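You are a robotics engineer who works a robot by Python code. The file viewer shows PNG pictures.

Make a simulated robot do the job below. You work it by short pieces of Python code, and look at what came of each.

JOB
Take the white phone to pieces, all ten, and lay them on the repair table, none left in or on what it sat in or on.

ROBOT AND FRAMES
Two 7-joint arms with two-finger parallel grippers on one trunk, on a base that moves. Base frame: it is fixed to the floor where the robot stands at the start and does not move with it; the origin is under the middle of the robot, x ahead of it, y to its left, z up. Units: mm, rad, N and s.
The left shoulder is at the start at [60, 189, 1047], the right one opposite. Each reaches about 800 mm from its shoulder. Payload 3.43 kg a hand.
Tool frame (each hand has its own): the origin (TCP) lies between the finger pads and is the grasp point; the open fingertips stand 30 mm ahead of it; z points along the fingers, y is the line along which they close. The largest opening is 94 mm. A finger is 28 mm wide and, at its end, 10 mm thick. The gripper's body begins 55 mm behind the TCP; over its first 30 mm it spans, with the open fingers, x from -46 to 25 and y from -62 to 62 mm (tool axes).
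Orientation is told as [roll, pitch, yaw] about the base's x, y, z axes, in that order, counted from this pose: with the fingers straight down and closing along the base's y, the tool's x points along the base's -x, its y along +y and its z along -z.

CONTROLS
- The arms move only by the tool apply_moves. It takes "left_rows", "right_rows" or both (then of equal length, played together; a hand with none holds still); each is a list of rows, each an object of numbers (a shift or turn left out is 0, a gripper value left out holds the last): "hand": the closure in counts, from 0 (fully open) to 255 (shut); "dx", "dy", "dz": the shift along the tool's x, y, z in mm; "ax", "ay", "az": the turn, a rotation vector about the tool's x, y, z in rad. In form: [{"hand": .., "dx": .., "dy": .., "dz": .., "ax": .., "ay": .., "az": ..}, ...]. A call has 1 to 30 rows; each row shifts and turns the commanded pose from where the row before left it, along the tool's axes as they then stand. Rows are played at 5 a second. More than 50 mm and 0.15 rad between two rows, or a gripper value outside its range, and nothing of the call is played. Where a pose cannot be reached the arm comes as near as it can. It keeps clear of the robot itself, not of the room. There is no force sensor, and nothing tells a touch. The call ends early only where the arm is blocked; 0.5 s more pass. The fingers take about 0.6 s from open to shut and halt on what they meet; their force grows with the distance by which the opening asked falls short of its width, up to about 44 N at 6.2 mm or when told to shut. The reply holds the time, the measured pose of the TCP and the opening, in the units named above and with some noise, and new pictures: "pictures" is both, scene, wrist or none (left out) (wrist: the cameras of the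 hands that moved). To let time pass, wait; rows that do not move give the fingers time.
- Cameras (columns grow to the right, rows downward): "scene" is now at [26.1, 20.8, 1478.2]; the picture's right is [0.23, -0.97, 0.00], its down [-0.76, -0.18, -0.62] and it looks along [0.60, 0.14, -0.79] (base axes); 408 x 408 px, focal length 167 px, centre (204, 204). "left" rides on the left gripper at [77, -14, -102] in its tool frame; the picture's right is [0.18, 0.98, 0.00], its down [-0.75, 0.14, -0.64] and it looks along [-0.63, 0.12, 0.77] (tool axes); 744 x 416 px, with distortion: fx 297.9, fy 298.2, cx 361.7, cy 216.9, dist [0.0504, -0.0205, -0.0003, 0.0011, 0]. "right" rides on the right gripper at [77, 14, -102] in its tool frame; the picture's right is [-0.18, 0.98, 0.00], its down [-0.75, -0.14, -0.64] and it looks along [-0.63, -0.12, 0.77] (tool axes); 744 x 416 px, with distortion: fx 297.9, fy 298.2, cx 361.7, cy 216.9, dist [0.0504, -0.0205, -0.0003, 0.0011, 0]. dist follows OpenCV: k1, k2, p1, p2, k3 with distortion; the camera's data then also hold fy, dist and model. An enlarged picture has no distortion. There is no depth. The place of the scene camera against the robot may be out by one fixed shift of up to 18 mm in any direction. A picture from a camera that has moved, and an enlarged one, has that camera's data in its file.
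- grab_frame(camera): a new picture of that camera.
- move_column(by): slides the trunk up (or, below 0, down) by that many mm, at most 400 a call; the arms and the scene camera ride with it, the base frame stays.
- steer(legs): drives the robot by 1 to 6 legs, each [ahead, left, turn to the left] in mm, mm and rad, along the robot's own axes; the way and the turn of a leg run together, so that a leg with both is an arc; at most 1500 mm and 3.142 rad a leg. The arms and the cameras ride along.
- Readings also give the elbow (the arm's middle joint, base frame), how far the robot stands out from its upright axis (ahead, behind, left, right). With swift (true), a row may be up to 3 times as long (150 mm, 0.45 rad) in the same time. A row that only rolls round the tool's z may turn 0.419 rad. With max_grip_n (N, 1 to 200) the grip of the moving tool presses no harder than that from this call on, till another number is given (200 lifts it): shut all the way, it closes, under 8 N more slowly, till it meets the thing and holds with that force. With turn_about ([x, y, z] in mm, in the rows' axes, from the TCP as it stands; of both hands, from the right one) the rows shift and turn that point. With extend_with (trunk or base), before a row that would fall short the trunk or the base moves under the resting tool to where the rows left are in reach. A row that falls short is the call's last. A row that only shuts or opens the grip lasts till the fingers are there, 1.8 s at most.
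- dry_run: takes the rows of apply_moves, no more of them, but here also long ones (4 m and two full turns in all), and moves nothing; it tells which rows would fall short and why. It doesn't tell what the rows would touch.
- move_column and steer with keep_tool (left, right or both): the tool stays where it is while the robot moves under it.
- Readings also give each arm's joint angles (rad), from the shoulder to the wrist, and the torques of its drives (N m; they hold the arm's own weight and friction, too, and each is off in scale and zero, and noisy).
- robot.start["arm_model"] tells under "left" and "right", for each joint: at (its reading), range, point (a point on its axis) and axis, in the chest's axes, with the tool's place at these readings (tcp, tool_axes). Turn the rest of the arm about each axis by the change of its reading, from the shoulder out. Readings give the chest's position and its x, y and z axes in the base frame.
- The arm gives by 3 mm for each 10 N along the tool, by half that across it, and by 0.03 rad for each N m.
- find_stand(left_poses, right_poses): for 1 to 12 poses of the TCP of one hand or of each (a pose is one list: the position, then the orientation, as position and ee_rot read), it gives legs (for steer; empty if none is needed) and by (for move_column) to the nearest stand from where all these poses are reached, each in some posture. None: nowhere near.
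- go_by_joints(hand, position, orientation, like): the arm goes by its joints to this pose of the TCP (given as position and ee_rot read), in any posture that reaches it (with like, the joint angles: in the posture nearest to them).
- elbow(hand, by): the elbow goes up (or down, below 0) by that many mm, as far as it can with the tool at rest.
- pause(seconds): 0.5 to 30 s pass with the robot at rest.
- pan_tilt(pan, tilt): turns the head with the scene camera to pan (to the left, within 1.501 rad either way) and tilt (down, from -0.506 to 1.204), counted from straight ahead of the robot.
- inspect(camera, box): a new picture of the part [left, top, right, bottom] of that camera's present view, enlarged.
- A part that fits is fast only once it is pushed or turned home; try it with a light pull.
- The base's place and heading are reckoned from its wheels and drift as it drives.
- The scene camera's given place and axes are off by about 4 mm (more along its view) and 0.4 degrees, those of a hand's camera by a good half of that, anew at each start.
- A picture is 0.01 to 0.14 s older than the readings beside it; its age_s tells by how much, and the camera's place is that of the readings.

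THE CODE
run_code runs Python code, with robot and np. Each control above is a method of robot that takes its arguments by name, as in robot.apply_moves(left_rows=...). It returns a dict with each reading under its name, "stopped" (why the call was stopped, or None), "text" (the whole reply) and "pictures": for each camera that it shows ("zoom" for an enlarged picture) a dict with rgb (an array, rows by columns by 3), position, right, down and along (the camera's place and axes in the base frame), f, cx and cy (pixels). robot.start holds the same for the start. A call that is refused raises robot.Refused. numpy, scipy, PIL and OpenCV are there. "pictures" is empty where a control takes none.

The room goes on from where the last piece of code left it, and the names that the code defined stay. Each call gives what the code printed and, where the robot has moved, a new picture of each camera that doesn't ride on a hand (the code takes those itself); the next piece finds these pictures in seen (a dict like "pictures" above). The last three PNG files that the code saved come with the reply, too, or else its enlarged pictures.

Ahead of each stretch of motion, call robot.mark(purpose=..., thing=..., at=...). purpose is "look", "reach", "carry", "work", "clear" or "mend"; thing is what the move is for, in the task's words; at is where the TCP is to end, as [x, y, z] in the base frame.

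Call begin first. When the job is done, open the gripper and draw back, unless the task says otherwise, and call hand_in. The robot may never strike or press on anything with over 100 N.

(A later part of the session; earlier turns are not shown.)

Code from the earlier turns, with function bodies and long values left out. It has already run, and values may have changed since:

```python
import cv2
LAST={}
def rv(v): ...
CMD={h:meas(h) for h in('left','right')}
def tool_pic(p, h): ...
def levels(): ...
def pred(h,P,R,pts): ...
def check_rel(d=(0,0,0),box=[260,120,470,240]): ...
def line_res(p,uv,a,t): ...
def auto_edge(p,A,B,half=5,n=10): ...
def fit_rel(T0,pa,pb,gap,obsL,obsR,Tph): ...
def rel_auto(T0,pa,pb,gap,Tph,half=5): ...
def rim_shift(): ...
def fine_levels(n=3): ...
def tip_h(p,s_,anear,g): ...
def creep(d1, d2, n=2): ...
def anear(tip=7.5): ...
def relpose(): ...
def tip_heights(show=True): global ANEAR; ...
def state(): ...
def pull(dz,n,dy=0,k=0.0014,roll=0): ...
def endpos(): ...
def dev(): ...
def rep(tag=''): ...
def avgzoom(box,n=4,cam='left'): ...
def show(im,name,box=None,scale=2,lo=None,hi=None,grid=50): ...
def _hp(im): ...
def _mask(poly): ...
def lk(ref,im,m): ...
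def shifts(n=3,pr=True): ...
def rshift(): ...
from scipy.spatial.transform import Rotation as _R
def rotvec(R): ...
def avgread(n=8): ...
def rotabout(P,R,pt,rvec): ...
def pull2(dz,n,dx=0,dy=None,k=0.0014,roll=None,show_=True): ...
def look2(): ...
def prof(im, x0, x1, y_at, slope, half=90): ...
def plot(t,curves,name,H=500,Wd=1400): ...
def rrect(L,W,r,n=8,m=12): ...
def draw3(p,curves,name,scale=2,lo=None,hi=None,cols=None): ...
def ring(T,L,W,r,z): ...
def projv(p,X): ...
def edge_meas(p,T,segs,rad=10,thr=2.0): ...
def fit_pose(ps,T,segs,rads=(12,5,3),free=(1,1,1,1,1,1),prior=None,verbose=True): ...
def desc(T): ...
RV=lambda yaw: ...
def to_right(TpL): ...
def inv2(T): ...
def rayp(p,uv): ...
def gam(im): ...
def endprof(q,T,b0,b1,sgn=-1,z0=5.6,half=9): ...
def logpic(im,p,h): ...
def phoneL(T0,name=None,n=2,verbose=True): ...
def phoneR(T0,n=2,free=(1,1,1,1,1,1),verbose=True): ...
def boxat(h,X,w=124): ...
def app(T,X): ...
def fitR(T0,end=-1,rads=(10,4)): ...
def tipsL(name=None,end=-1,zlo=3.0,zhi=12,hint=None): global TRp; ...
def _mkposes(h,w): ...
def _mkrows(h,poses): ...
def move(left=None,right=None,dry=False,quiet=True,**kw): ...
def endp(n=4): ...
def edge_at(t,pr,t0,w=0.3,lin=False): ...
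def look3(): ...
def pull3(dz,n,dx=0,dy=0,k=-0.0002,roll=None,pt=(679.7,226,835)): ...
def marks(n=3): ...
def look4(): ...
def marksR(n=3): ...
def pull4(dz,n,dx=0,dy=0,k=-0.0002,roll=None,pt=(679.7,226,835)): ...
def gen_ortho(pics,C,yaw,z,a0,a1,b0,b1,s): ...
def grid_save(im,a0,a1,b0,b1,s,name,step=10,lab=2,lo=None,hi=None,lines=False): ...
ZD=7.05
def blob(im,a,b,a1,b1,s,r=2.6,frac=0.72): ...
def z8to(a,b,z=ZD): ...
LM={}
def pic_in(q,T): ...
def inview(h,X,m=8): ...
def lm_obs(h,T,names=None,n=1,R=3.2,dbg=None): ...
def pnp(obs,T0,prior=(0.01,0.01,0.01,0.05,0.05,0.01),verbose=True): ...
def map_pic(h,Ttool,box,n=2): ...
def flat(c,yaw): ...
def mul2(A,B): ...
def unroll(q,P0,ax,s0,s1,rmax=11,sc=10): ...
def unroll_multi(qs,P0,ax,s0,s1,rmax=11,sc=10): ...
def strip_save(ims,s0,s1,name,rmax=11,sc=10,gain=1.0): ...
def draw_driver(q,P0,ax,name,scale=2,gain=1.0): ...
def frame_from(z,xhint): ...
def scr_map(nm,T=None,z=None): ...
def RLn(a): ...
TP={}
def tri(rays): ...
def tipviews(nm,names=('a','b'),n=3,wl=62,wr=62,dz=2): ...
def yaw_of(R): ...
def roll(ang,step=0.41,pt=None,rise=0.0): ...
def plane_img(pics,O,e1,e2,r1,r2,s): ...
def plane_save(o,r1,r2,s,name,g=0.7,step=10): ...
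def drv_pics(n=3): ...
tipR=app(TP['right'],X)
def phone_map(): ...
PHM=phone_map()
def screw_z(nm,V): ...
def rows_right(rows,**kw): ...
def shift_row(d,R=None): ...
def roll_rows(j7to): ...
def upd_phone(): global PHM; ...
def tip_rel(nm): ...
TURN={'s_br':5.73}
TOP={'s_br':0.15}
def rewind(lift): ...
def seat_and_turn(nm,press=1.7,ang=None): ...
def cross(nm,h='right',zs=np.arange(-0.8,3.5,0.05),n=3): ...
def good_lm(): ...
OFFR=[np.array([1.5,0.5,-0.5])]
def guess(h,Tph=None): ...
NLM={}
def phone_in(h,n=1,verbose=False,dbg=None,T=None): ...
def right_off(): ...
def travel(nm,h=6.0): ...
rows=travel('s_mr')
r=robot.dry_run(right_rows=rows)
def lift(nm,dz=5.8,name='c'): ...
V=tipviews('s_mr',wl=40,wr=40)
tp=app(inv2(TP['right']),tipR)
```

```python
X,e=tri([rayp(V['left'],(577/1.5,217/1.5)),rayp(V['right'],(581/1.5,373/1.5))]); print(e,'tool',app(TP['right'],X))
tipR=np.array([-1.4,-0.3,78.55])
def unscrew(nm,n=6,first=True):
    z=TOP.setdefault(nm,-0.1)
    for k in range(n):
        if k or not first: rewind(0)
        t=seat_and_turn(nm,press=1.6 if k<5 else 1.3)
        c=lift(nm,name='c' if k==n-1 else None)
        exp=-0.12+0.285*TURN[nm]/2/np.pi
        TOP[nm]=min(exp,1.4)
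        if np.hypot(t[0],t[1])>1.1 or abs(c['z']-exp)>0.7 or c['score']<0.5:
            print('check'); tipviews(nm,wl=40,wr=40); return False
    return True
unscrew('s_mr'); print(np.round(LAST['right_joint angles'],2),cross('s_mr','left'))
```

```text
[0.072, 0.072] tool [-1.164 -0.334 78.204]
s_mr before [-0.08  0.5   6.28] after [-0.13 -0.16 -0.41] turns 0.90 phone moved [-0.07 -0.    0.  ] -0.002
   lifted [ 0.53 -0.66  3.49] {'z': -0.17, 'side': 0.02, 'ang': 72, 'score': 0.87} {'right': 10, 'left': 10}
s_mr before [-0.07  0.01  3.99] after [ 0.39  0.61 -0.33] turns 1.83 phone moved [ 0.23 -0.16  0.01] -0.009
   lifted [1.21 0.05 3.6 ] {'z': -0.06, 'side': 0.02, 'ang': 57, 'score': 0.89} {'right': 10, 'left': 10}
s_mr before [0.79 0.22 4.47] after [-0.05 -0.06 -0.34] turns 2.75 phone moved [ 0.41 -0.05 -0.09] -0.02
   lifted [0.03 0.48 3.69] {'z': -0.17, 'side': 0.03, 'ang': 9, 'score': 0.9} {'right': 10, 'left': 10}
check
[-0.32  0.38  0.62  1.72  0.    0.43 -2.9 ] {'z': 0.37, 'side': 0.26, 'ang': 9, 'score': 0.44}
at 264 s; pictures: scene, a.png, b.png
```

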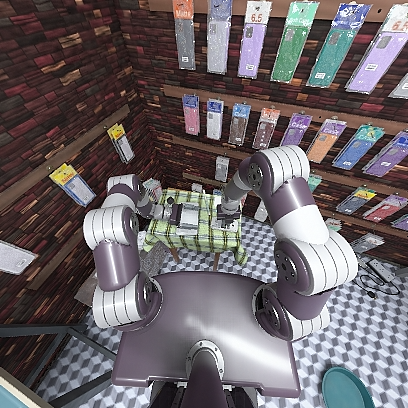

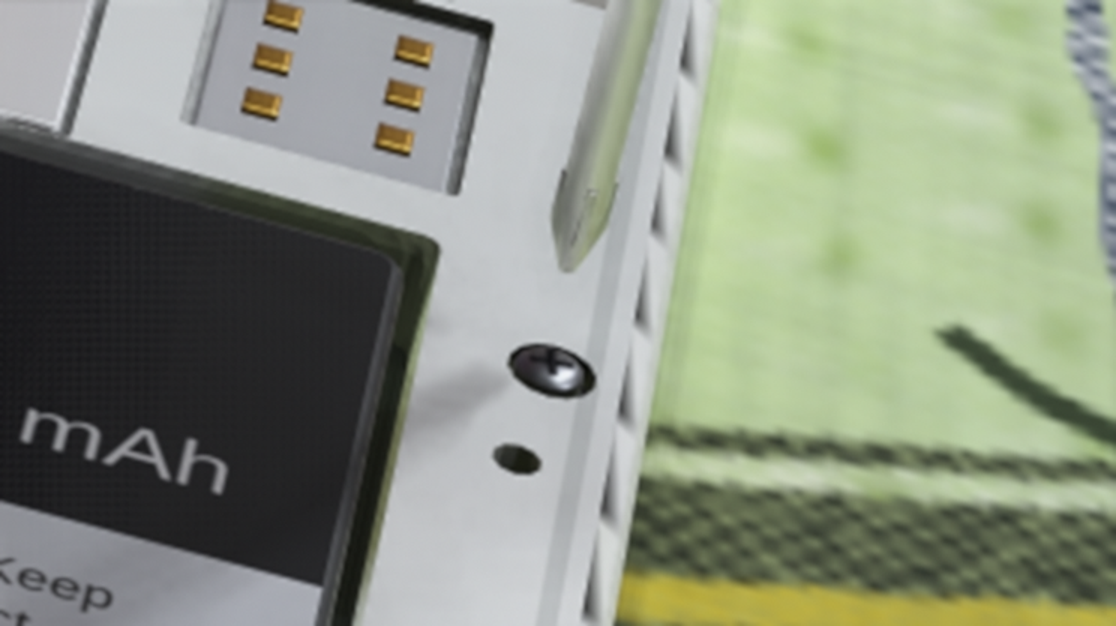

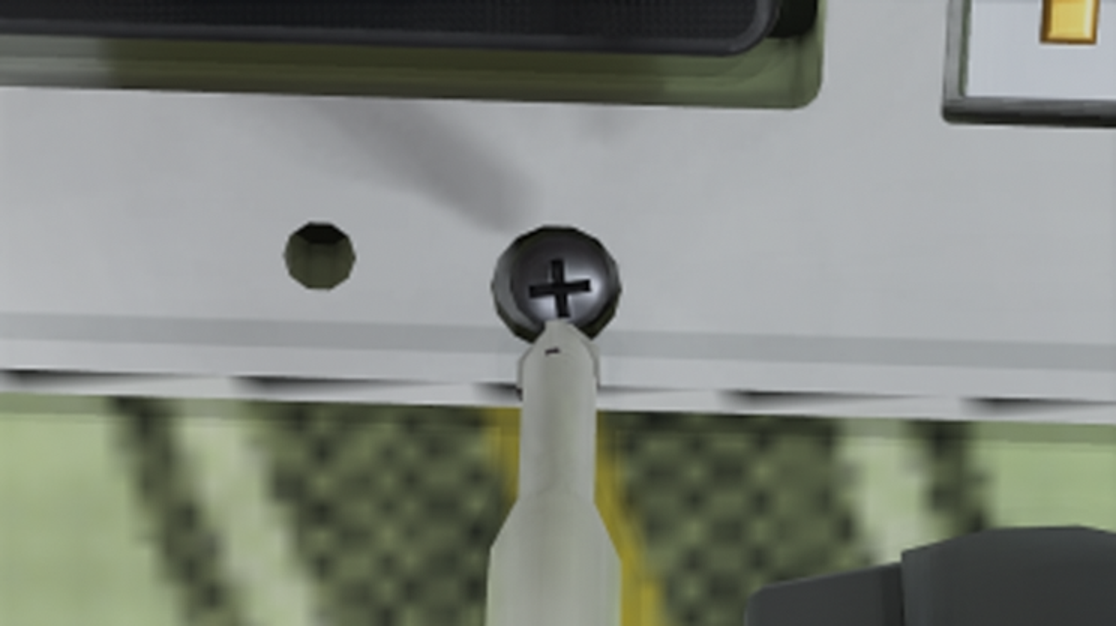

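```python
V=tipviews('s_mr',wl=40,wr=40)
S=np.r_[LM['s_mr'],ZD]
X,e=tri([rayp(V['left'],(568/1.5,270/1.5)),rayp(V['right'],(556/1.5,323/1.5))]); print(e,'tip',X-S,'tool',app(TP['right'],X))
X,e=tri([rayp(V['left'],(552/1.5,361/1.5)),rayp(V['right'],(559/1.5,288/1.5))]); print(e,'cross',X-S)
print({h:np.round(projv(V[h],S)*1.5,1) for h in V})
phone_in('right',verbose=True); print(right_off(),LAST['right_finger_gap'])
q2,q3=drv_pics()
ax=np.array([4.5,-0.6,-53.])-tipR; ax/=np.linalg.norm(ax)
_=draw_driver(q3,tipR,ax,'c')
```

```text
[0.157, 0.157] tip [-0.051  0.778  4.221] tool [-1.101 -0.317 78.017]
[0.022, 0.022] cross [-0.006  0.208  0.394]
{'left': array([553.9, 371.3]), 'right': array([559.2, 290. ])}
pnp {'s_tl': 0.9, 's_tr': 0.6, 's_ml': 1.4, 's_bl': 1.1, 'h1': 0.5, 'h2': 0.9, 'h3': 0.8, 'h4': 0.6, 'h5': 0.6, 'h6': 1.1}
(array([ 1.06 , -0.496, -0.805]), array([ 0.002,  0.008, -0.004])) 11.6
at 264 s; pictures: a.png, b.png, c.png
```

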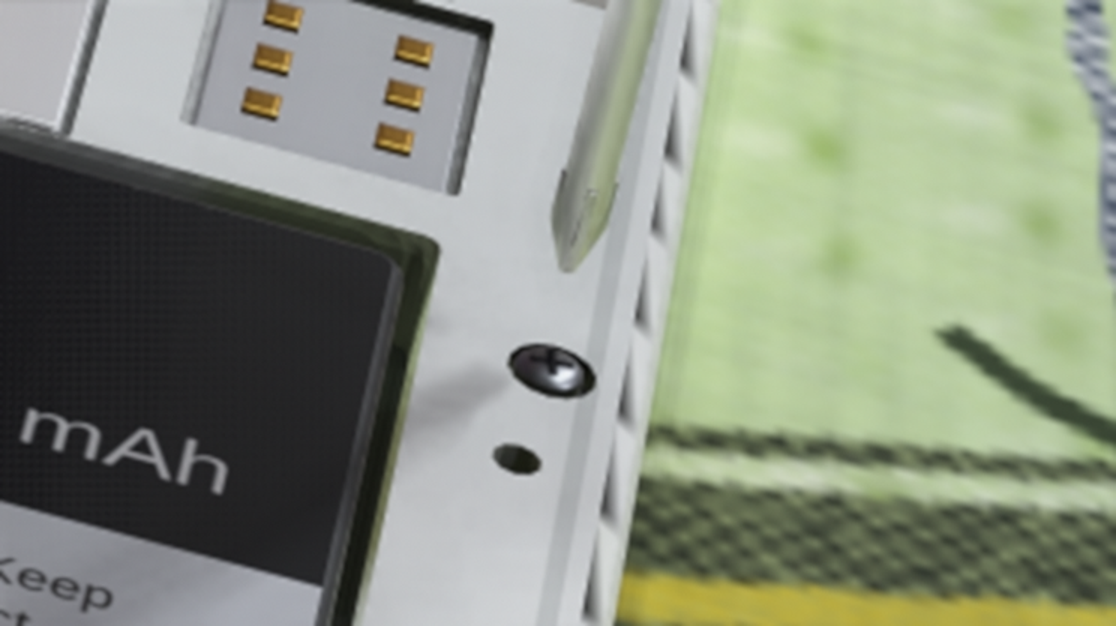

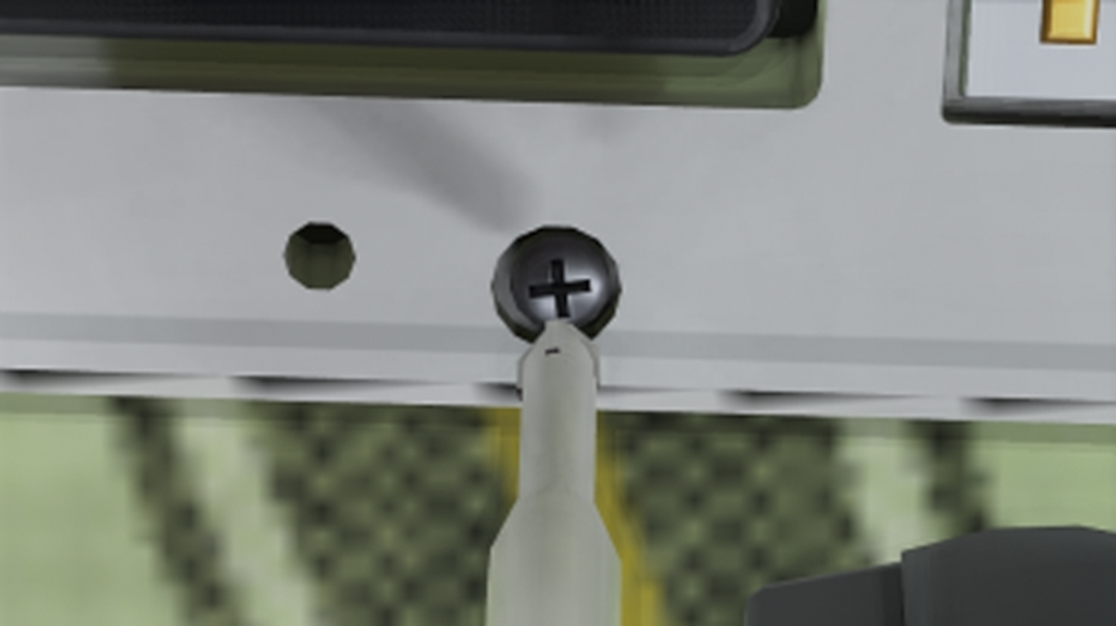

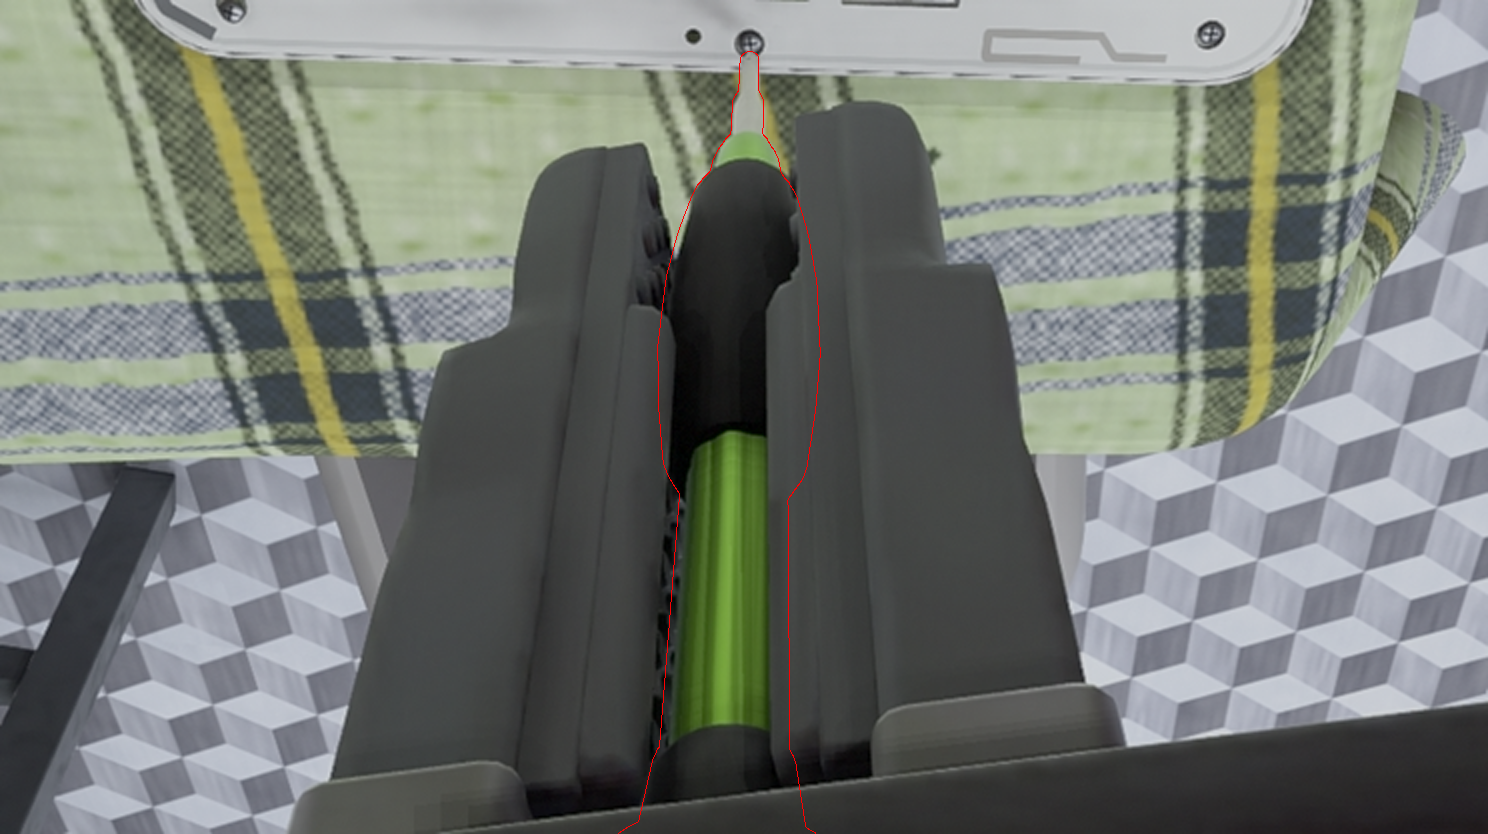

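```python
def _xmaps(nm,h,n=3):
    im,p=avgzoom(boxat(h,app(TP[h],np.r_[LM[nm],ZD+1]),w=62),n,h); q=tool_pic(p,h); q['rgb']=im; q=pic_in(q,TP[h])
    S=20; R=6; o=gen_ortho([q],LM[nm],0,ZD,-R,R,-R,R,S).mean(2); o=np.minimum(np.log(o+8),np.log(90)).astype(np.float32)
    g=(np.arange(45)-22)/S; A,B=np.meshgrid(-g,-g,indexing='ij')
    def sc(th):
        c,s=np.cos(np.radians(th)),np.sin(np.radians(th)); u=c*A+s*B; v=-s*A+c*B
        m=(((abs(u)<.8)&(abs(v)<.16))|((abs(v)<.8)&(abs(u)<.16))); disk=(A**2+B**2<1.0**2)
        return cv2.filter2D(o,-1,np.where(m,-1/m.sum(),np.where(disk,1/(disk&~m).sum(),0)).astype(np.float32))
    v=np.r_[LM[nm],ZD]-q['position']; return sc,v[:2]/-v[2],S,R
def cross2(nm):
    sc,w,S,R=_xmaps(nm,'right'); best=None; m=80
    for th in range(0,90,3):
        s=sc(th)[m:-m,m:-m]; k=np.unravel_index(np.argmax(s),s.shape)
        if best is None or s[k]>best[0]: best=(float(s[k]),th,np.array([R-(k[0]+m+.5)/S,R-(k[1]+m+.5)/S]))
    scl,wl,S,R=_xmaps(nm,'left',4); s=scl(best[1]); out=[]
    for z in np.arange(-0.6,2.6,0.02):
        ab=best[2]-w*z
        if np.linalg.norm(ab)>0.8: continue
        pl=ab+wl*z; i,j=(R-pl)*S-.5
        if 0<=i<s.shape[0]-1: out.append((float(s[int(round(i)),int(round(j))]),z,ab))
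    b=max(out,key=lambda t:t[0]) if out else (0,np.nan,np.zeros(2))
    return dict(z=round(float(b[1]),2),ab=np.round(b[2],2).tolist(),ang=best[1],score=round(best[0],2),sl=round(b[0],2))
print(cross2('s_mr'),cross2('s_br'))
tipR=np.array([-1.3,-0.3,78.3])
ANG={'s_mr':9}; XY={}
def lift(nm,dz=6.2,name='c'):
    rows_right([dict(dz=-float(dz))]); upd_phone(); t=tip_rel(nm); c=cross2(nm)
    if name: tipviews(nm,names=(name,None),wl=40,wr=40,n=2)
    lost=(ANG.get(nm,3)+np.degrees(LASTA[0])-c['ang']+10)%90-10; ANG[nm]=c['ang']
    print('   lifted',np.round(t,2),c,'lost %.0f'%lost,NLM); return c
LASTA=[0]
def seat_and_turn(nm,press=2.0,ang=None):
    upd_phone(); t=tip_rel(nm); d=PHM[1]@(np.r_[np.array(XY.get(nm,(0,0)))+[0.25,0],TOP[nm]-press]-t)
    rr,a=roll_rows(-2.9 if ang is None else LAST['right_joint angles'][6]-ang); LASTA[0]=a
    r=rows_right([shift_row([d[0],d[1],d[2]*0.35]),shift_row([0,0,d[2]*0.65]),dict()]+rr)
    TURN[nm]=TURN.get(nm,0)+a; T0=TP['left']; upd_phone(); t2=tip_rel(nm); D=mul2(inv2(T0),TP['left'])
    print(nm,'before',np.round(t,2),'after',np.round(t2,2),'turns %.2f'%(TURN[nm]/2/np.pi),'phone moved',np.round(D[0],2),round(float(rotvec(D[1])[2]),3))
    return t2
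def unscrew(nm,n=7,first=True):
    TOP.setdefault(nm,-0.1)
    for k in range(n):
        if k or not first: rewind(0)
        t=seat_and_turn(nm); z0=TOP[nm]
        c=lift(nm,name='c')
        if np.hypot(t[0],t[1])>1.2 or not (z0+0.05<c['z']<z0+0.9) or c['score']<0.5:
            print('check'); tipviews(nm,wl=40,wr=40); return False
        TOP[nm]=c['z']; XY[nm]=c['ab']
        if c['z']>1.58: print('loose'); return True
    return False
TOP['s_mr']=0.39; XY['s_mr']=(0,0.2)
unscrew('s_mr',4,first=False); print(np.round(LAST['right_joint angles'],2))
```

```text
{'z': 0.38, 'ab': [0.02, 0.24], 'ang': 9, 'score': 0.92, 'sl': 0.44} {'z': 1.72, 'ab': [0.07, -0.08], 'ang': 69, 'score': 0.81, 'sl': 0.51}
s_mr before [-0.16  0.28  4.89] after [-0.11  0.39  0.19] turns 3.67 phone moved [ 0.16  0.19 -0.14] -0.001
   lifted [0.4  0.15 3.78] {'z': 0.64, 'ab': [0.02, 0.16], 'ang': 60, 'score': 0.9, 'sl': 0.4} lost 11 {'right': 10, 'left': 10}
s_mr before [0.61 0.15 4.14] after [0.04 0.09 0.47] turns 4.59 phone moved [ 0.08  0.35 -0.14] -0.001
   lifted [0.09 0.17 5.06] {'z': 0.88, 'ab': [0.03, 0.16], 'ang': 87, 'score': 0.92, 'sl': 0.41} lost 34 {'right': 10, 'left': 10}
s_mr before [ 0.2  -0.07  5.17] after [0.27 0.34 0.72] turns 5.51 phone moved [-0.1   0.59 -0.15] -0.005
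   lifted [ 1.31 -0.62  5.18] {'z': 1.18, 'ab': [0.03, 0.19], 'ang': 57, 'score': 0.92, 'sl': 0.47} lost 2 {'right': 10, 'left': 10}
s_mr before [1.33 0.16 5.12] after [0.7  0.38 0.99] turns 6.44 phone moved [-0.81  0.4   0.05] -0.003
   lifted [ 0.32 -0.37  5.  ] {'z': 1.42, 'ab': [0.02, 0.15], 'ang': 18, 'score': 0.91, 'sl': 0.49} lost 11 {'right': 10, 'left': 10}
[-0.32  0.38  0.61  1.71  0.01  0.44 -2.9 ]
at 295 s; pictures: scene, c.png
```

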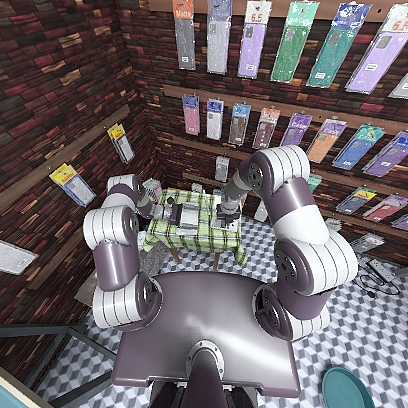

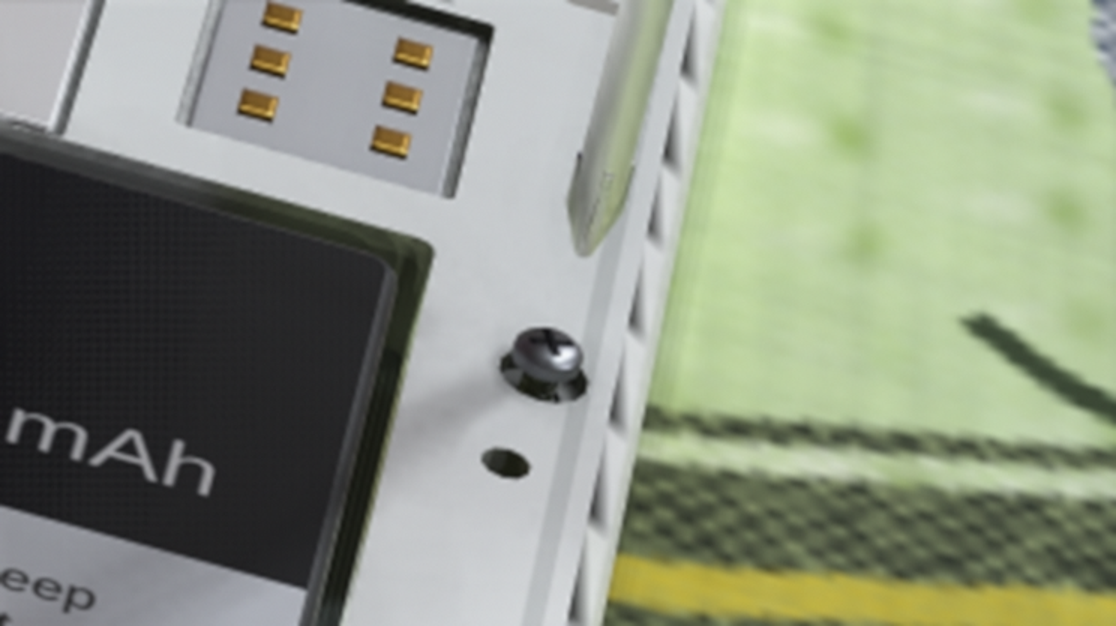

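```python
nm='s_mr'
rewind(0); seat_and_turn(nm); V=tipviews(nm,names=('a',None),wl=40,wr=40); c=lift(nm,name='b'); V=tipviews(nm,names=(None,'c'),wl=40,wr=40)
print({k:cross2(k) for k in ('s_br','s_tr','s_tl','s_ml','s_bl')})
```

```text
s_mr before [ 0.71 -0.06  5.02] after [0.36 0.   1.11] turns 7.36 phone moved [-0.   -0.09  0.04] -0.01
   lifted [ 0.84 -0.76  5.67] {'z': 1.52, 'ab': [0.06, 0.15], 'ang': 60, 'score': 0.92, 'sl': 0.45} lost 21 {'right': 10, 'left': 10}
{'s_br': {'z': 1.68, 'ab': [0.05, -0.11], 'ang': 69, 'score': 0.8, 'sl': 0.5}, 's_tr': {'z': 0.02, 'ab': [0.17, 0.08], 'ang': 3, 'score': 0.96, 'sl': 0.3}, 's_tl': {'z': 0.68, 'ab': [-0.14, 0.12], 'ang': 3, 'score': 0.86, 'sl': 0.22}, 's_ml': {'z': 0.58, 'ab': [0.09, 0.09], 'ang': 87, 'score': 0.88, 'sl': 0.35}, 's_bl': {'z': -0.04, 'ab': [0.11, 0.07], 'ang': 87, 'score': 0.83, 'sl': 0.44}}
at 302 s; pictures: scene, a.png, b.png, c.png
```

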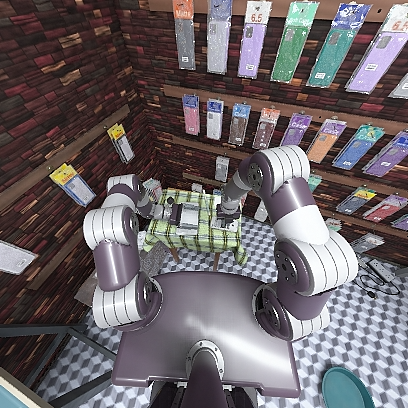

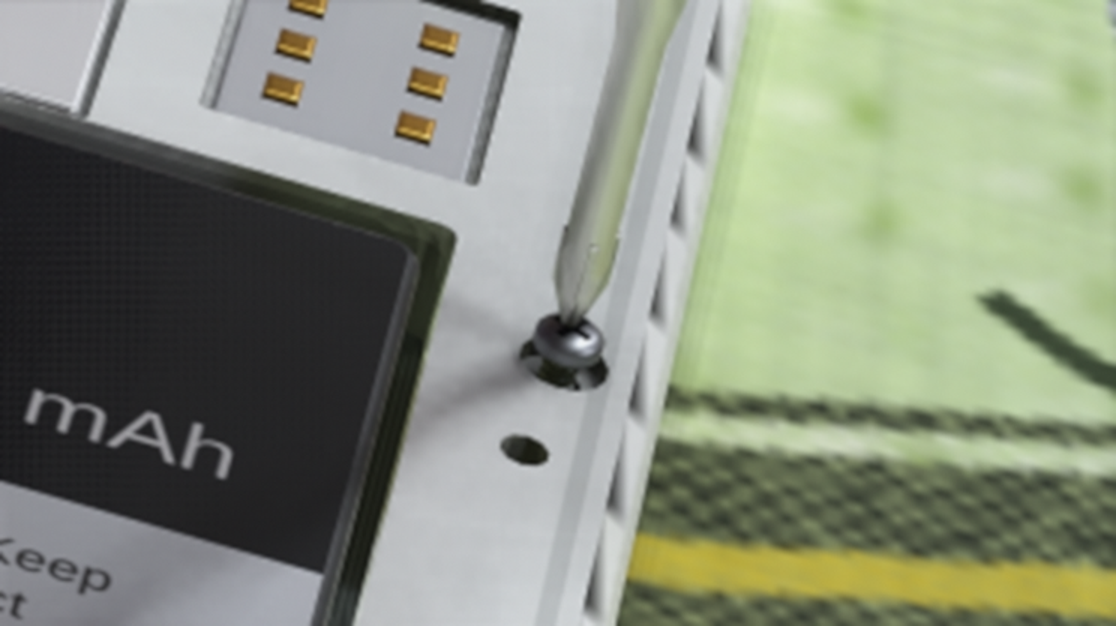

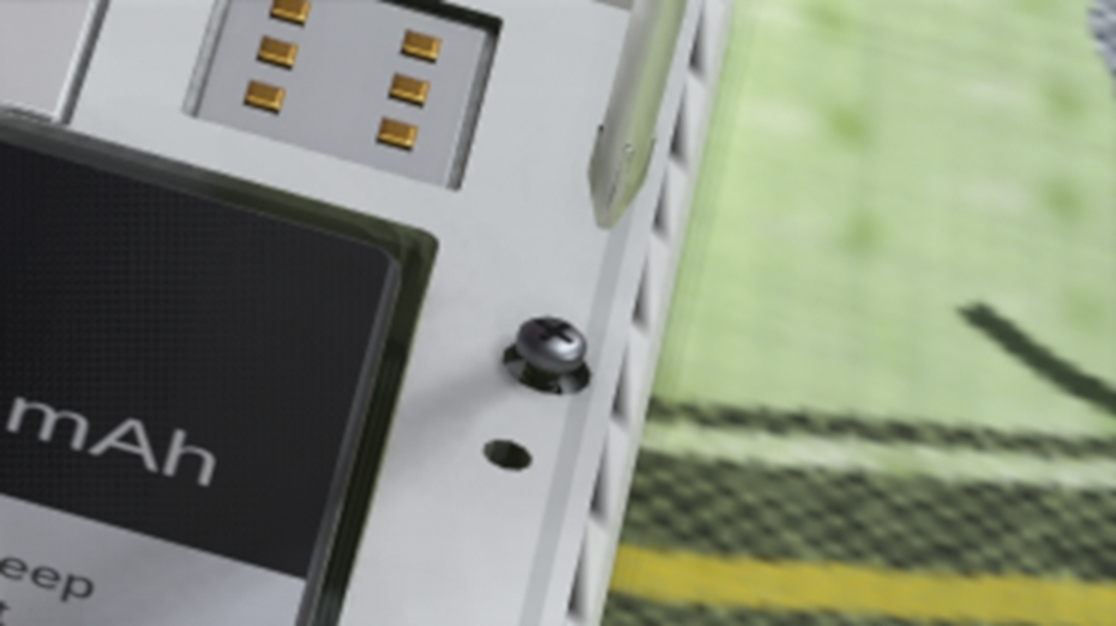

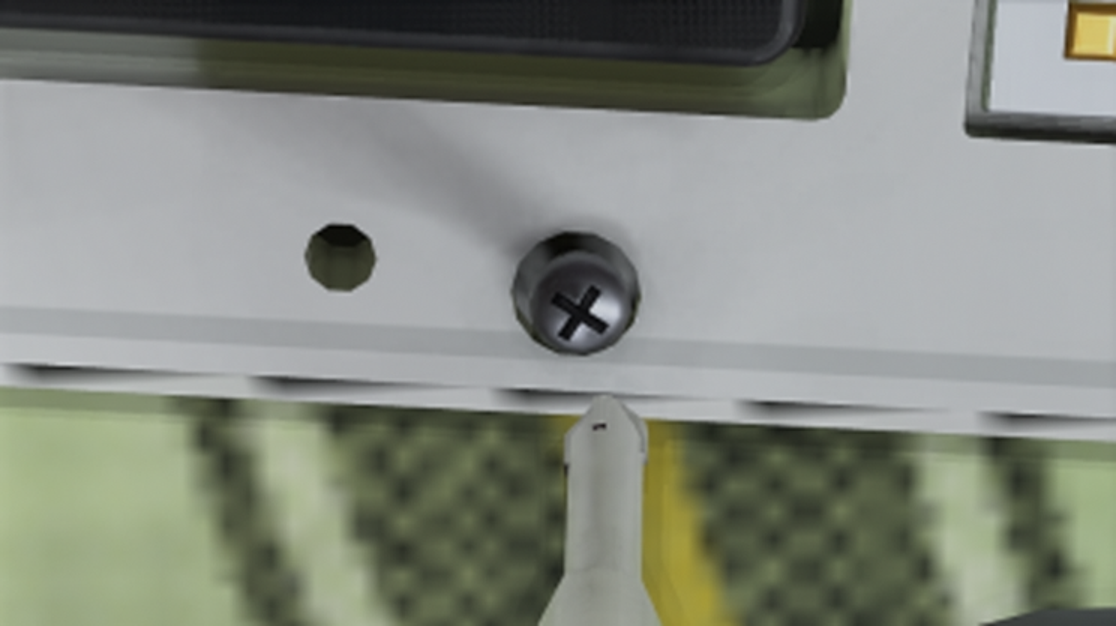

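```python
JL=2.94
def rewind(lift):
    rr,a=roll_rows(JL); return rows_right(([dict(dz=-float(lift))] if lift else [])+rr)
def seat_and_turn(nm,press=2.1,ang=None):
    upd_phone(); t=tip_rel(nm); d=PHM[1]@(np.r_[np.array(XY.get(nm,(0,0)))+[0.15,-0.1],TOP[nm]-press]-t)
    rr,a=roll_rows(-JL if ang is None else max(-JL,LAST['right_joint angles'][6]-ang)); LASTA[0]=a
    r=rows_right([shift_row([d[0],d[1],d[2]*0.4]),shift_row([0,0,d[2]*0.6]),dict(),dict()]+rr)
    TURN[nm]=TURN.get(nm,0)+a; T0=TP['left']; upd_phone(); t2=tip_rel(nm); D=mul2(inv2(T0),TP['left'])
    print(nm,'before',np.round(t,2),'after',np.round(t2,2),'turns %.2f'%(TURN[nm]/2/np.pi),'phone moved',np.round(D[0],2),round(float(rotvec(D[1])[2]),3))
    return t2
REAL={}
def lift(nm,dz=6.2,name='c'):
    rows_right([dict(dz=-float(dz))]); upd_phone(); t=tip_rel(nm); c=cross2(nm)
    if name: tipviews(nm,names=(name,None),wl=40,wr=40,n=2)
    lost=(ANG.get(nm,3)+np.degrees(LASTA[0])-c['ang']+10)%90-10; ANG[nm]=c['ang']; REAL[nm]=REAL.get(nm,0)+(np.degrees(LASTA[0])-lost)/360
    print('   lifted',np.round(t,2),c,'lost %.0f real %.2f'%(lost,REAL[nm]),NLM); return c
def unscrew(nm,n=7,first=True):
    TOP.setdefault(nm,-0.15)
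    for k in range(n):
        if k or not first: rewind(0)
        left=6.45-REAL.get(nm,0)
        t=seat_and_turn(nm,ang=None if left>0.93 else left*2*np.pi)
        c=lift(nm,name='c'); exp=min(-0.17+0.3*REAL[nm],1.62)
        if np.hypot(t[0],t[1])>1.2 or c['score']<0.5 or abs(c['z']-exp)>0.45 and c['sl']>0.3:
            print('check'); tipviews(nm,wl=40,wr=40); TOP[nm]=exp; return False
        TOP[nm]=exp; XY[nm]=np.clip(c['ab'],-.25,.25)
        if REAL[nm]>6.15: print('loose'); return True
    return False
def travel(nm,h=6.0):
    upd_phone(); t=tip_rel(nm); d=PHM[1]@(np.array([0.3,0,h])-t)
    a=JL-0.03-LAST['right_joint angles'][6]; R=CMD['right'][1]; P=CMD['right'][0]
    b=lambda p: np.arctan2(p[1]-(133-189),p[0]-295)
    a-=max(0,(b(P+d)-b(P)))*1.0
    n=int(np.ceil(abs(a)/0.417)); rows=[]
    w=np.diff(0.5-0.5*np.cos(np.linspace(0,np.pi,n+1)))
    for i in range(n):
        rw=shift_row(d*w[i],R); rw['az']=float(a/n); rows.append(rw); R=R@_R.from_rotvec([0,0,a/n]).as_matrix()
    robot.mark(purpose='work',thing='screw '+nm[2:],at=[float(v) for v in CMD['right'][0]+d])
    r=robot.dry_run(right_rows=rows); print(r['text'][:200])
    if 'every row' in r['text']: rows_right(rows,swift=True)
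    upd_phone(); print(np.round(tip_rel(nm),2),NLM,np.round(LAST['right_joint angles'],2),cross2(nm))
    V=tipviews(nm,wl=40,wr=40); tp=app(inv2(TP['right']),tipR); print({h:np.round(projv(V[h],tp)*1.5,1) for h in V})
travel('s_tr')
```

```text
every row is in reach
[0.22 0.7  5.72] {'right': 5, 'left': 10} [-0.18  0.33  0.63  1.77  0.    0.41  2.76] {'z': 0.02, 'ab': [0.17, 0.18], 'ang': 3, 'score': 0.96, 'sl': 0.32}
{'left': array([576.7, 228.5]), 'right': array([582.1, 365.9])}
at 306 s; pictures: scene, a.png, b.png
```

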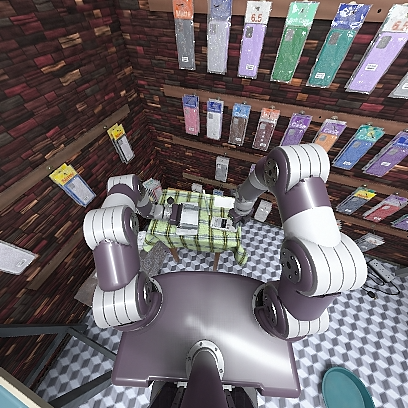

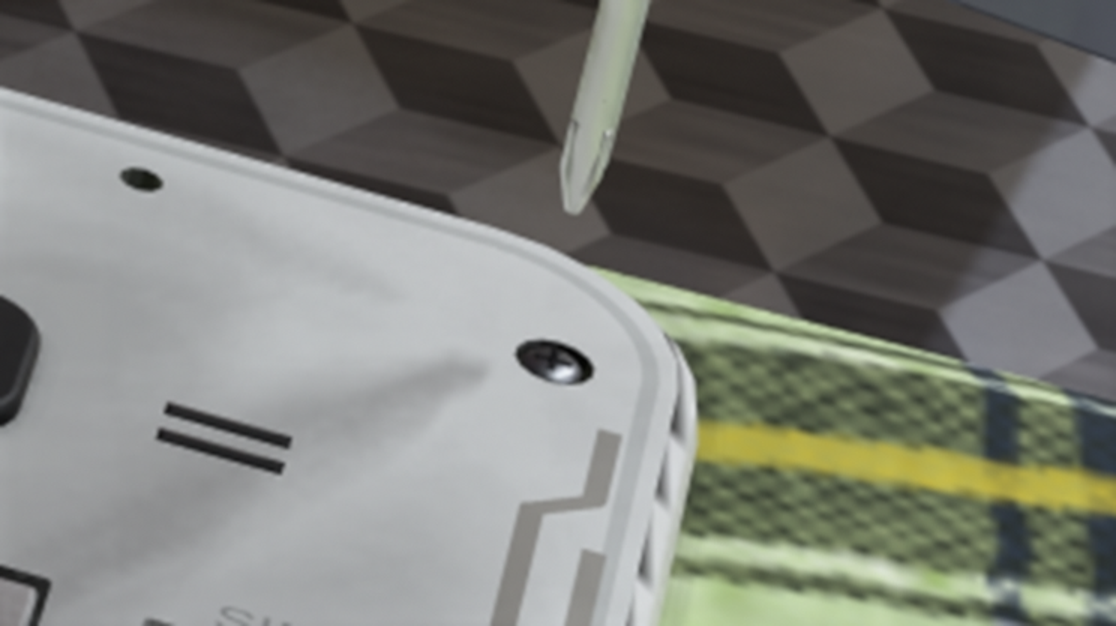

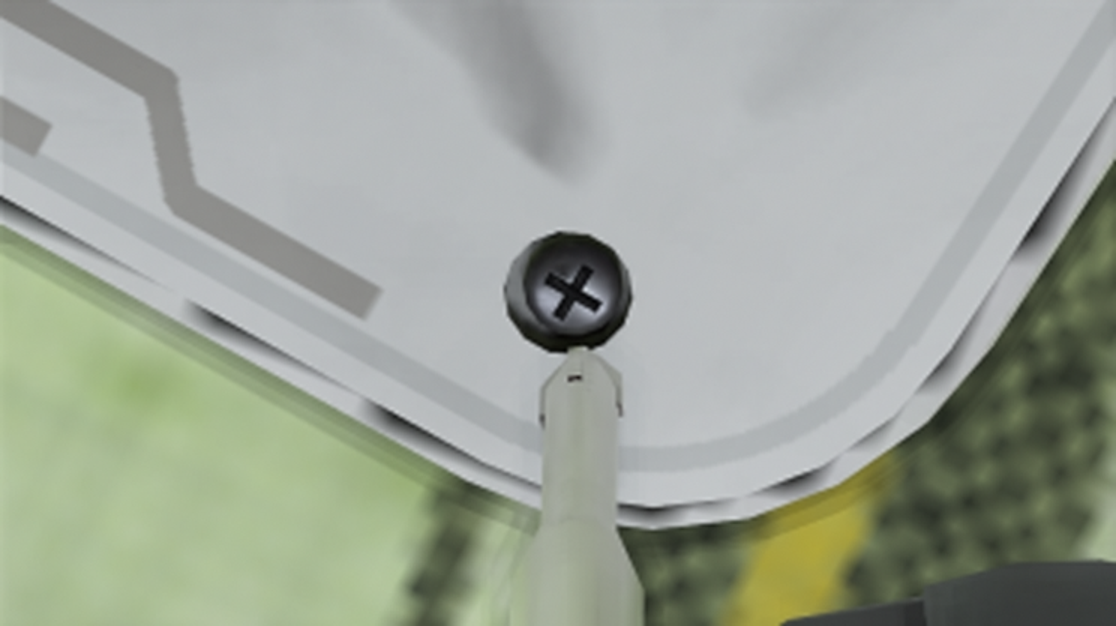

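```python
V=tipviews('s_tr',names=(None,None),wl=40,wr=40)
X,e=tri([rayp(V['left'],(573/1.5,212/1.5)),rayp(V['right'],(580/1.5,351/1.5))]); print(e,'tool',app(TP['right'],X))
def cone():
    im,p=avgzoom(boxat('right',np.array([-1.2,-0.3,62.]),w=62),2,'right'); q=tool_pic(p,'right'); c=int(projv(q,np.array([-0.3,-0.3,52.]))[0])
    g=(im[:,c-8:c+8,1]-im[:,c-8:c+8,2]).mean(1)/(im[:,c-8:c+8].sum(2).mean(1)+10); k=np.argmax(np.convolve(np.gradient(g),np.ones(5),'same')[150:])+150
    o,d=rayp(q,(c,k+.5)); return round(float((o+d*(52.3-o[2])/d[2])[0]),2)
print(cone(),cone())
tipR=np.array([-1.15,-0.25,78.1]); XY['s_tr']=(0.15,0.15)
unscrew('s_tr',7); print(cone(),np.round(LAST['right_joint angles'],2))
```

```text
[0.137, 0.137] tool [-0.682 -0.28  77.543]
2.17 2.17
s_tr before [0.16 0.85 5.92] after [ 0.77 -0.03  0.06] turns 0.91 phone moved [-0.94  0.41 -0.08] 0.001
   lifted [ 0.18 -0.67  4.84] {'z': 0.32, 'ab': [0.13, 0.06], 'ang': 36, 'score': 0.91, 'sl': 0.36} lost 24 real 0.84 {'right': 9, 'left': 10}
s_tr before [ 0.44 -0.4   3.88] after [ 0.14 -0.29  0.08] turns 1.84 phone moved [ 0.36 -0.09  0.06] 0.001
   lifted [-0.32  0.06  5.35] {'z': 0.32, 'ab': [0.13, 0.11], 'ang': 6, 'score': 0.92, 'sl': 0.41} lost 6 real 1.76 {'right': 9, 'left': 9}
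s_tr before [ 0.12 -0.2   4.54] after [ 0.04 -0.14  0.33] turns 2.77 phone moved [-0.05  0.25 -0.03] 0.003
   lifted [-0.07 -0.4   3.99] {'z': 0.58, 'ab': [0.14, 0.08], 'ang': 60, 'score': 0.88, 'sl': 0.41} lost 12 real 2.66 {'right': 9, 'left': 9}
s_tr before [0.36 0.44 4.2 ] after [0.22 0.09 0.62] turns 3.71 phone moved [ 0.11  0.1  -0.09] -0.008
   lifted [-0.12 -0.99  5.23] {'z': 0.8, 'ab': [0.14, 0.12], 'ang': 78, 'score': 0.87, 'sl': 0.44} lost 49 real 3.46 {'right': 9, 'left': 9}
s_tr before [ 0.46 -0.04  4.25] after [0.43 0.22 0.84] turns 4.65 phone moved [ 0.18  0.27 -0.23] -0.01
   lifted [-0.13  0.23  5.94] {'z': 1.02, 'ab': [0.14, 0.12], 'ang': 24, 'score': 0.87, 'sl': 0.4} lost 32 real 4.31 {'right': 9, 'left': 9}
s_tr before [0.42 0.16 5.53] after [-0.02 -0.8   0.94] turns 5.58 phone moved [-0.32 -0.04  0.08] 0.003
   lifted [ 0.41 -1.08  5.7 ] {'z': 1.18, 'ab': [0.1, 0.09], 'ang': 27, 'score': 0.89, 'sl': 0.38} lost 63 real 5.07 {'right': 9, 'left': 9}
s_tr before [ 0.59 -0.08  5.79] after [0.14 0.19 1.27] turns 6.52 phone moved [-0.12  0.22 -0.1 ] -0.004
   lifted [ 1.05 -0.06  4.95] {'z': 1.46, 'ab': [0.11, 0.07], 'ang': 3, 'score': 0.93, 'sl': 0.39} lost 2 real 6.00 {'right': 9, 'left': 9}
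2.22 [-0.18  0.34  0.62  1.79  0.01  0.4  -2.94]
at 361 s; pictures: scene, c.png
```

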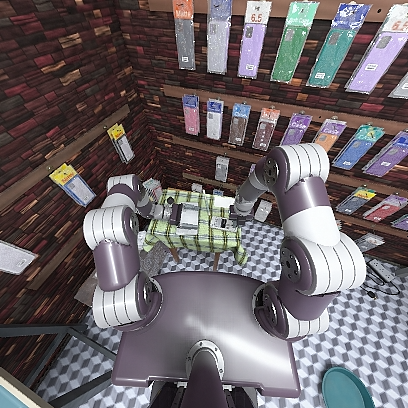

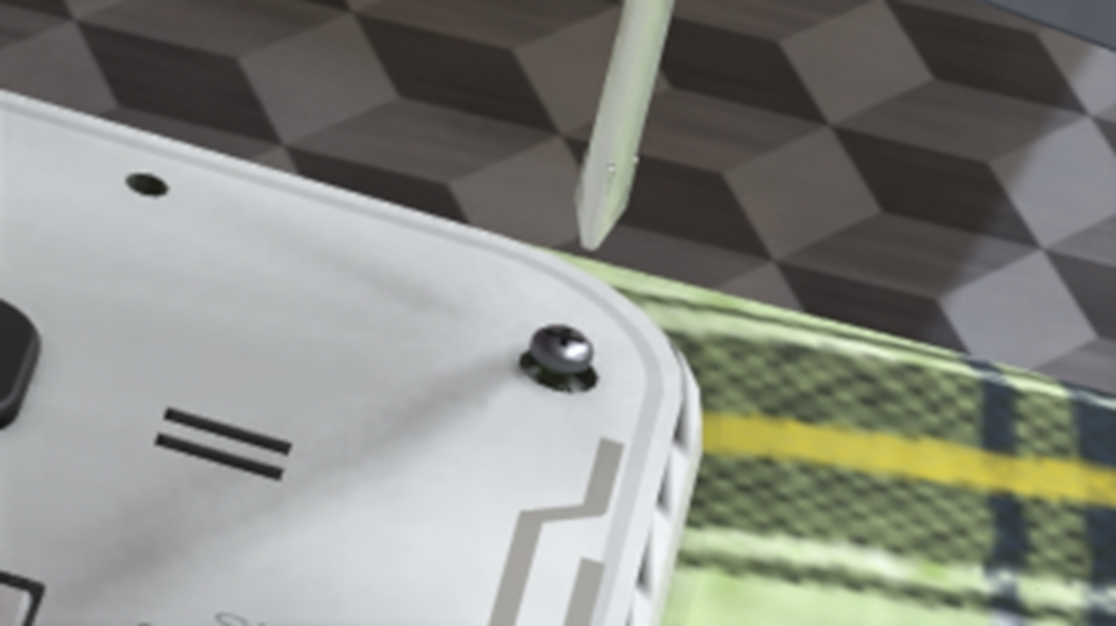

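```python
def unscrew(nm,n=8,first=True):
    TOP.setdefault(nm,-0.15)
    for k in range(n):
        left=6.55-REAL.get(nm,0); ang=None if left>0.9 else left*2*np.pi
        if k or not first:
            rr,a=roll_rows(JL if ang is None else -JL+ang); rows_right(rr)
        t=seat_and_turn(nm)
        c=lift(nm,name='c'); exp=min(-0.17+0.285*REAL[nm],1.58)
        if np.hypot(t[0],t[1])>1.3 or c['score']<0.5 or abs(c['z']-exp)>0.5 and c['sl']>0.37:
            print('check'); tipviews(nm,wl=40,wr=40); TOP[nm]=exp; return False
        TOP[nm]=exp; XY[nm]=np.clip(c['ab'],-.2,.2)
        if REAL[nm]>6.2: print('loose'); return True
    return False
ok=unscrew('s_tr',1,first=False)
if ok: travel('s_tl')
```

```text
s_tr before [0.46 0.76 5.52] after [0.33 0.39 1.24] turns 7.07 phone moved [-0.19  0.02  0.07] -0.014
   lifted [0.18 0.02 5.4 ] {'z': 1.52, 'ab': [0.14, -0.26], 'ang': 18, 'score': 0.93, 'sl': 0.39} lost 3 real 6.54 {'right': 9, 'left': 9}
loose
every row is in reach
[1.22 0.04 5.56] {'right': 8, 'left': 9} [-0.13  0.47  0.55  1.62 -0.    0.51  2.84] {'z': 0.04, 'ab': [0.12, 0.24], 'ang': 87, 'score': 0.91, 'sl': 0.29}
{'left': array([596.4, 229.3]), 'right': array([607. , 399.2])}
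at 370 s; pictures: scene, c.png, a.png, b.png
```

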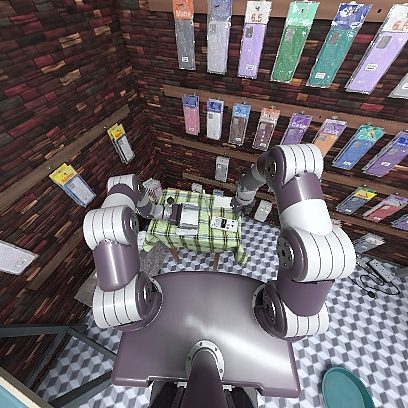

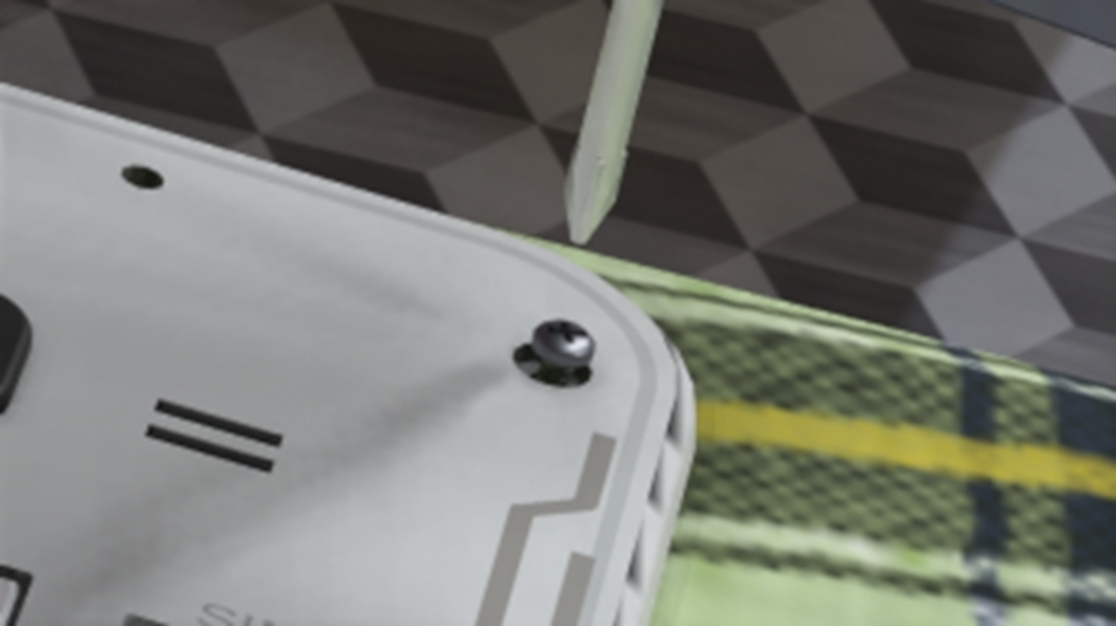

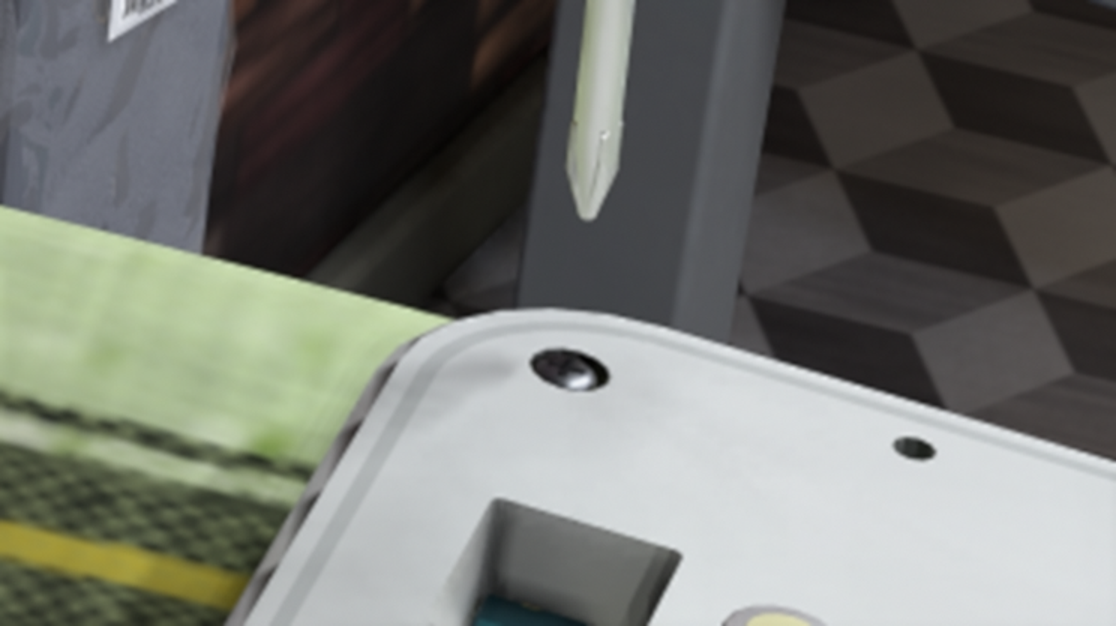

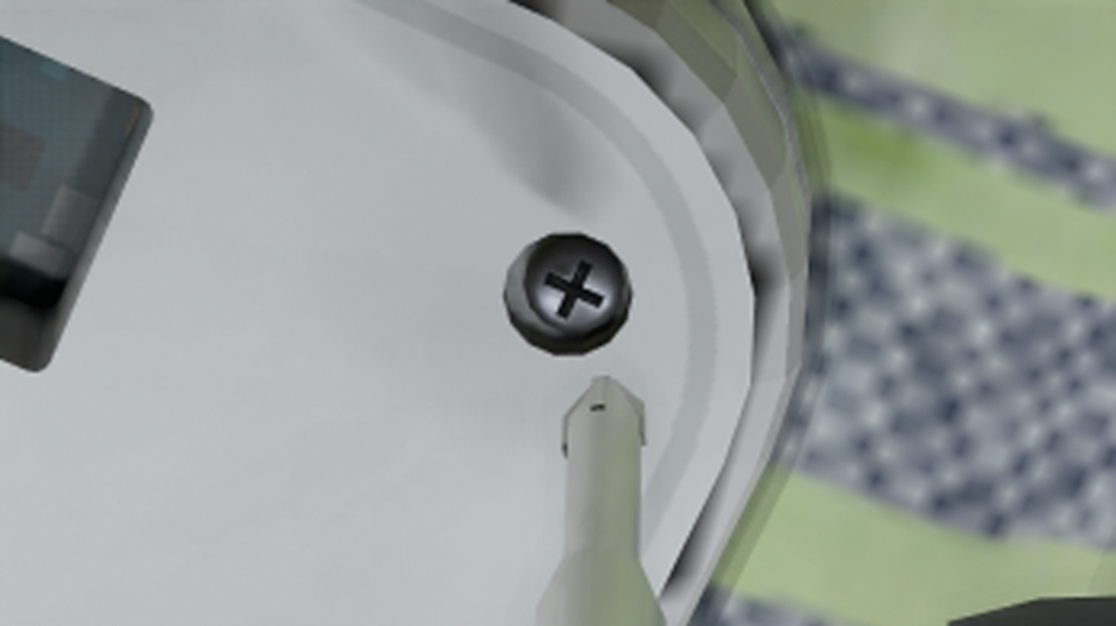

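```python
tipR=np.array([-1.05,-0.25,77.9]); XY['s_tl']=(0.1,0.2); ANG['s_tl']=-2
ok=unscrew('s_tl',8); print(cone(),np.round(LAST['right_joint angles'],2))
```

```text
s_tl before [1.17 0.12 5.77] after [0.84 0.42 0.62] turns 0.92 phone moved [-0.13 -0.85  0.07] 0.023
   lifted [ 0.5  -0.31  4.94] {'z': 0.18, 'ab': [0.38, 0.25], 'ang': 39, 'score': 0.89, 'sl': 0.34} lost 20 real 0.86 {'right': 5, 'left': 9}
s_tl before [0.71 0.   5.01] after [0.29 0.29 0.9 ] turns 1.86 phone moved [0.1  0.05 0.11] 0.005
   lifted [0.19 0.1  3.61] {'z': 0.44, 'ab': [0.39, 0.17], 'ang': 15, 'score': 0.89, 'sl': 0.27} lost 1 real 1.80 {'right': 5, 'left': 8}
s_tl before [0.3  0.27 3.45] after [0.51 0.51 1.25] turns 2.79 phone moved [ 0.16  0.07 -0.05] 0.005
   lifted [1.17 0.57 5.11] {'z': 0.74, 'ab': [0.36, 0.24], 'ang': 78, 'score': 0.87, 'sl': 0.41} lost 4 real 2.72 {'right': 5, 'left': 8}
s_tl before [ 0.33 -1.31  4.47] after [0.19 0.29 1.48] turns 3.72 phone moved [ 1.49 -0.82 -0.01] 0.039
   lifted [ 0.22 -0.67  5.5 ] {'z': 1.02, 'ab': [0.39, 0.2], 'ang': 45, 'score': 0.89, 'sl': 0.36} lost 9 real 3.63 {'right': 5, 'left': 8}
s_tl before [ 0.64 -0.47  5.26] after [0.72 0.6  1.82] turns 4.66 phone moved [ 0.11 -1.65  0.08] 0.049
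   lifted [ 0.8  -1.33  5.03] {'z': 1.26, 'ab': [0.38, 0.21], 'ang': 15, 'score': 0.95, 'sl': 0.46} lost 6 real 4.55 {'right': 5, 'left': 8}
s_tl before [ 1.68 -0.79  5.01] after [0.34 0.72 2.37] turns 5.59 phone moved [ 0.45 -1.69 -0.07] 0.048
   lifted [ 0.76 -0.39  5.84] {'z': 1.4, 'ab': [0.56, -0.14], 'ang': 75, 'score': 0.82, 'sl': 0.36} lost 7 real 5.46 {'right': 4, 'left': 8}
s_tl before [ 0.86 -0.99  4.59] after [0.29 0.38 2.42] turns 6.53 phone moved [ 0.    0.08 -0.06] 0.004
   lifted [1.02 0.09 6.54] {'z': 1.42, 'ab': [0.26, -0.33], 'ang': 51, 'score': 0.85, 'sl': 0.3} lost 1 real 6.40 {'right': 4, 'left': 8}
loose
2.26 [-0.13  0.47  0.57  1.58 -0.    0.52 -2.93]
at 425 s; pictures: scene, c.png
```

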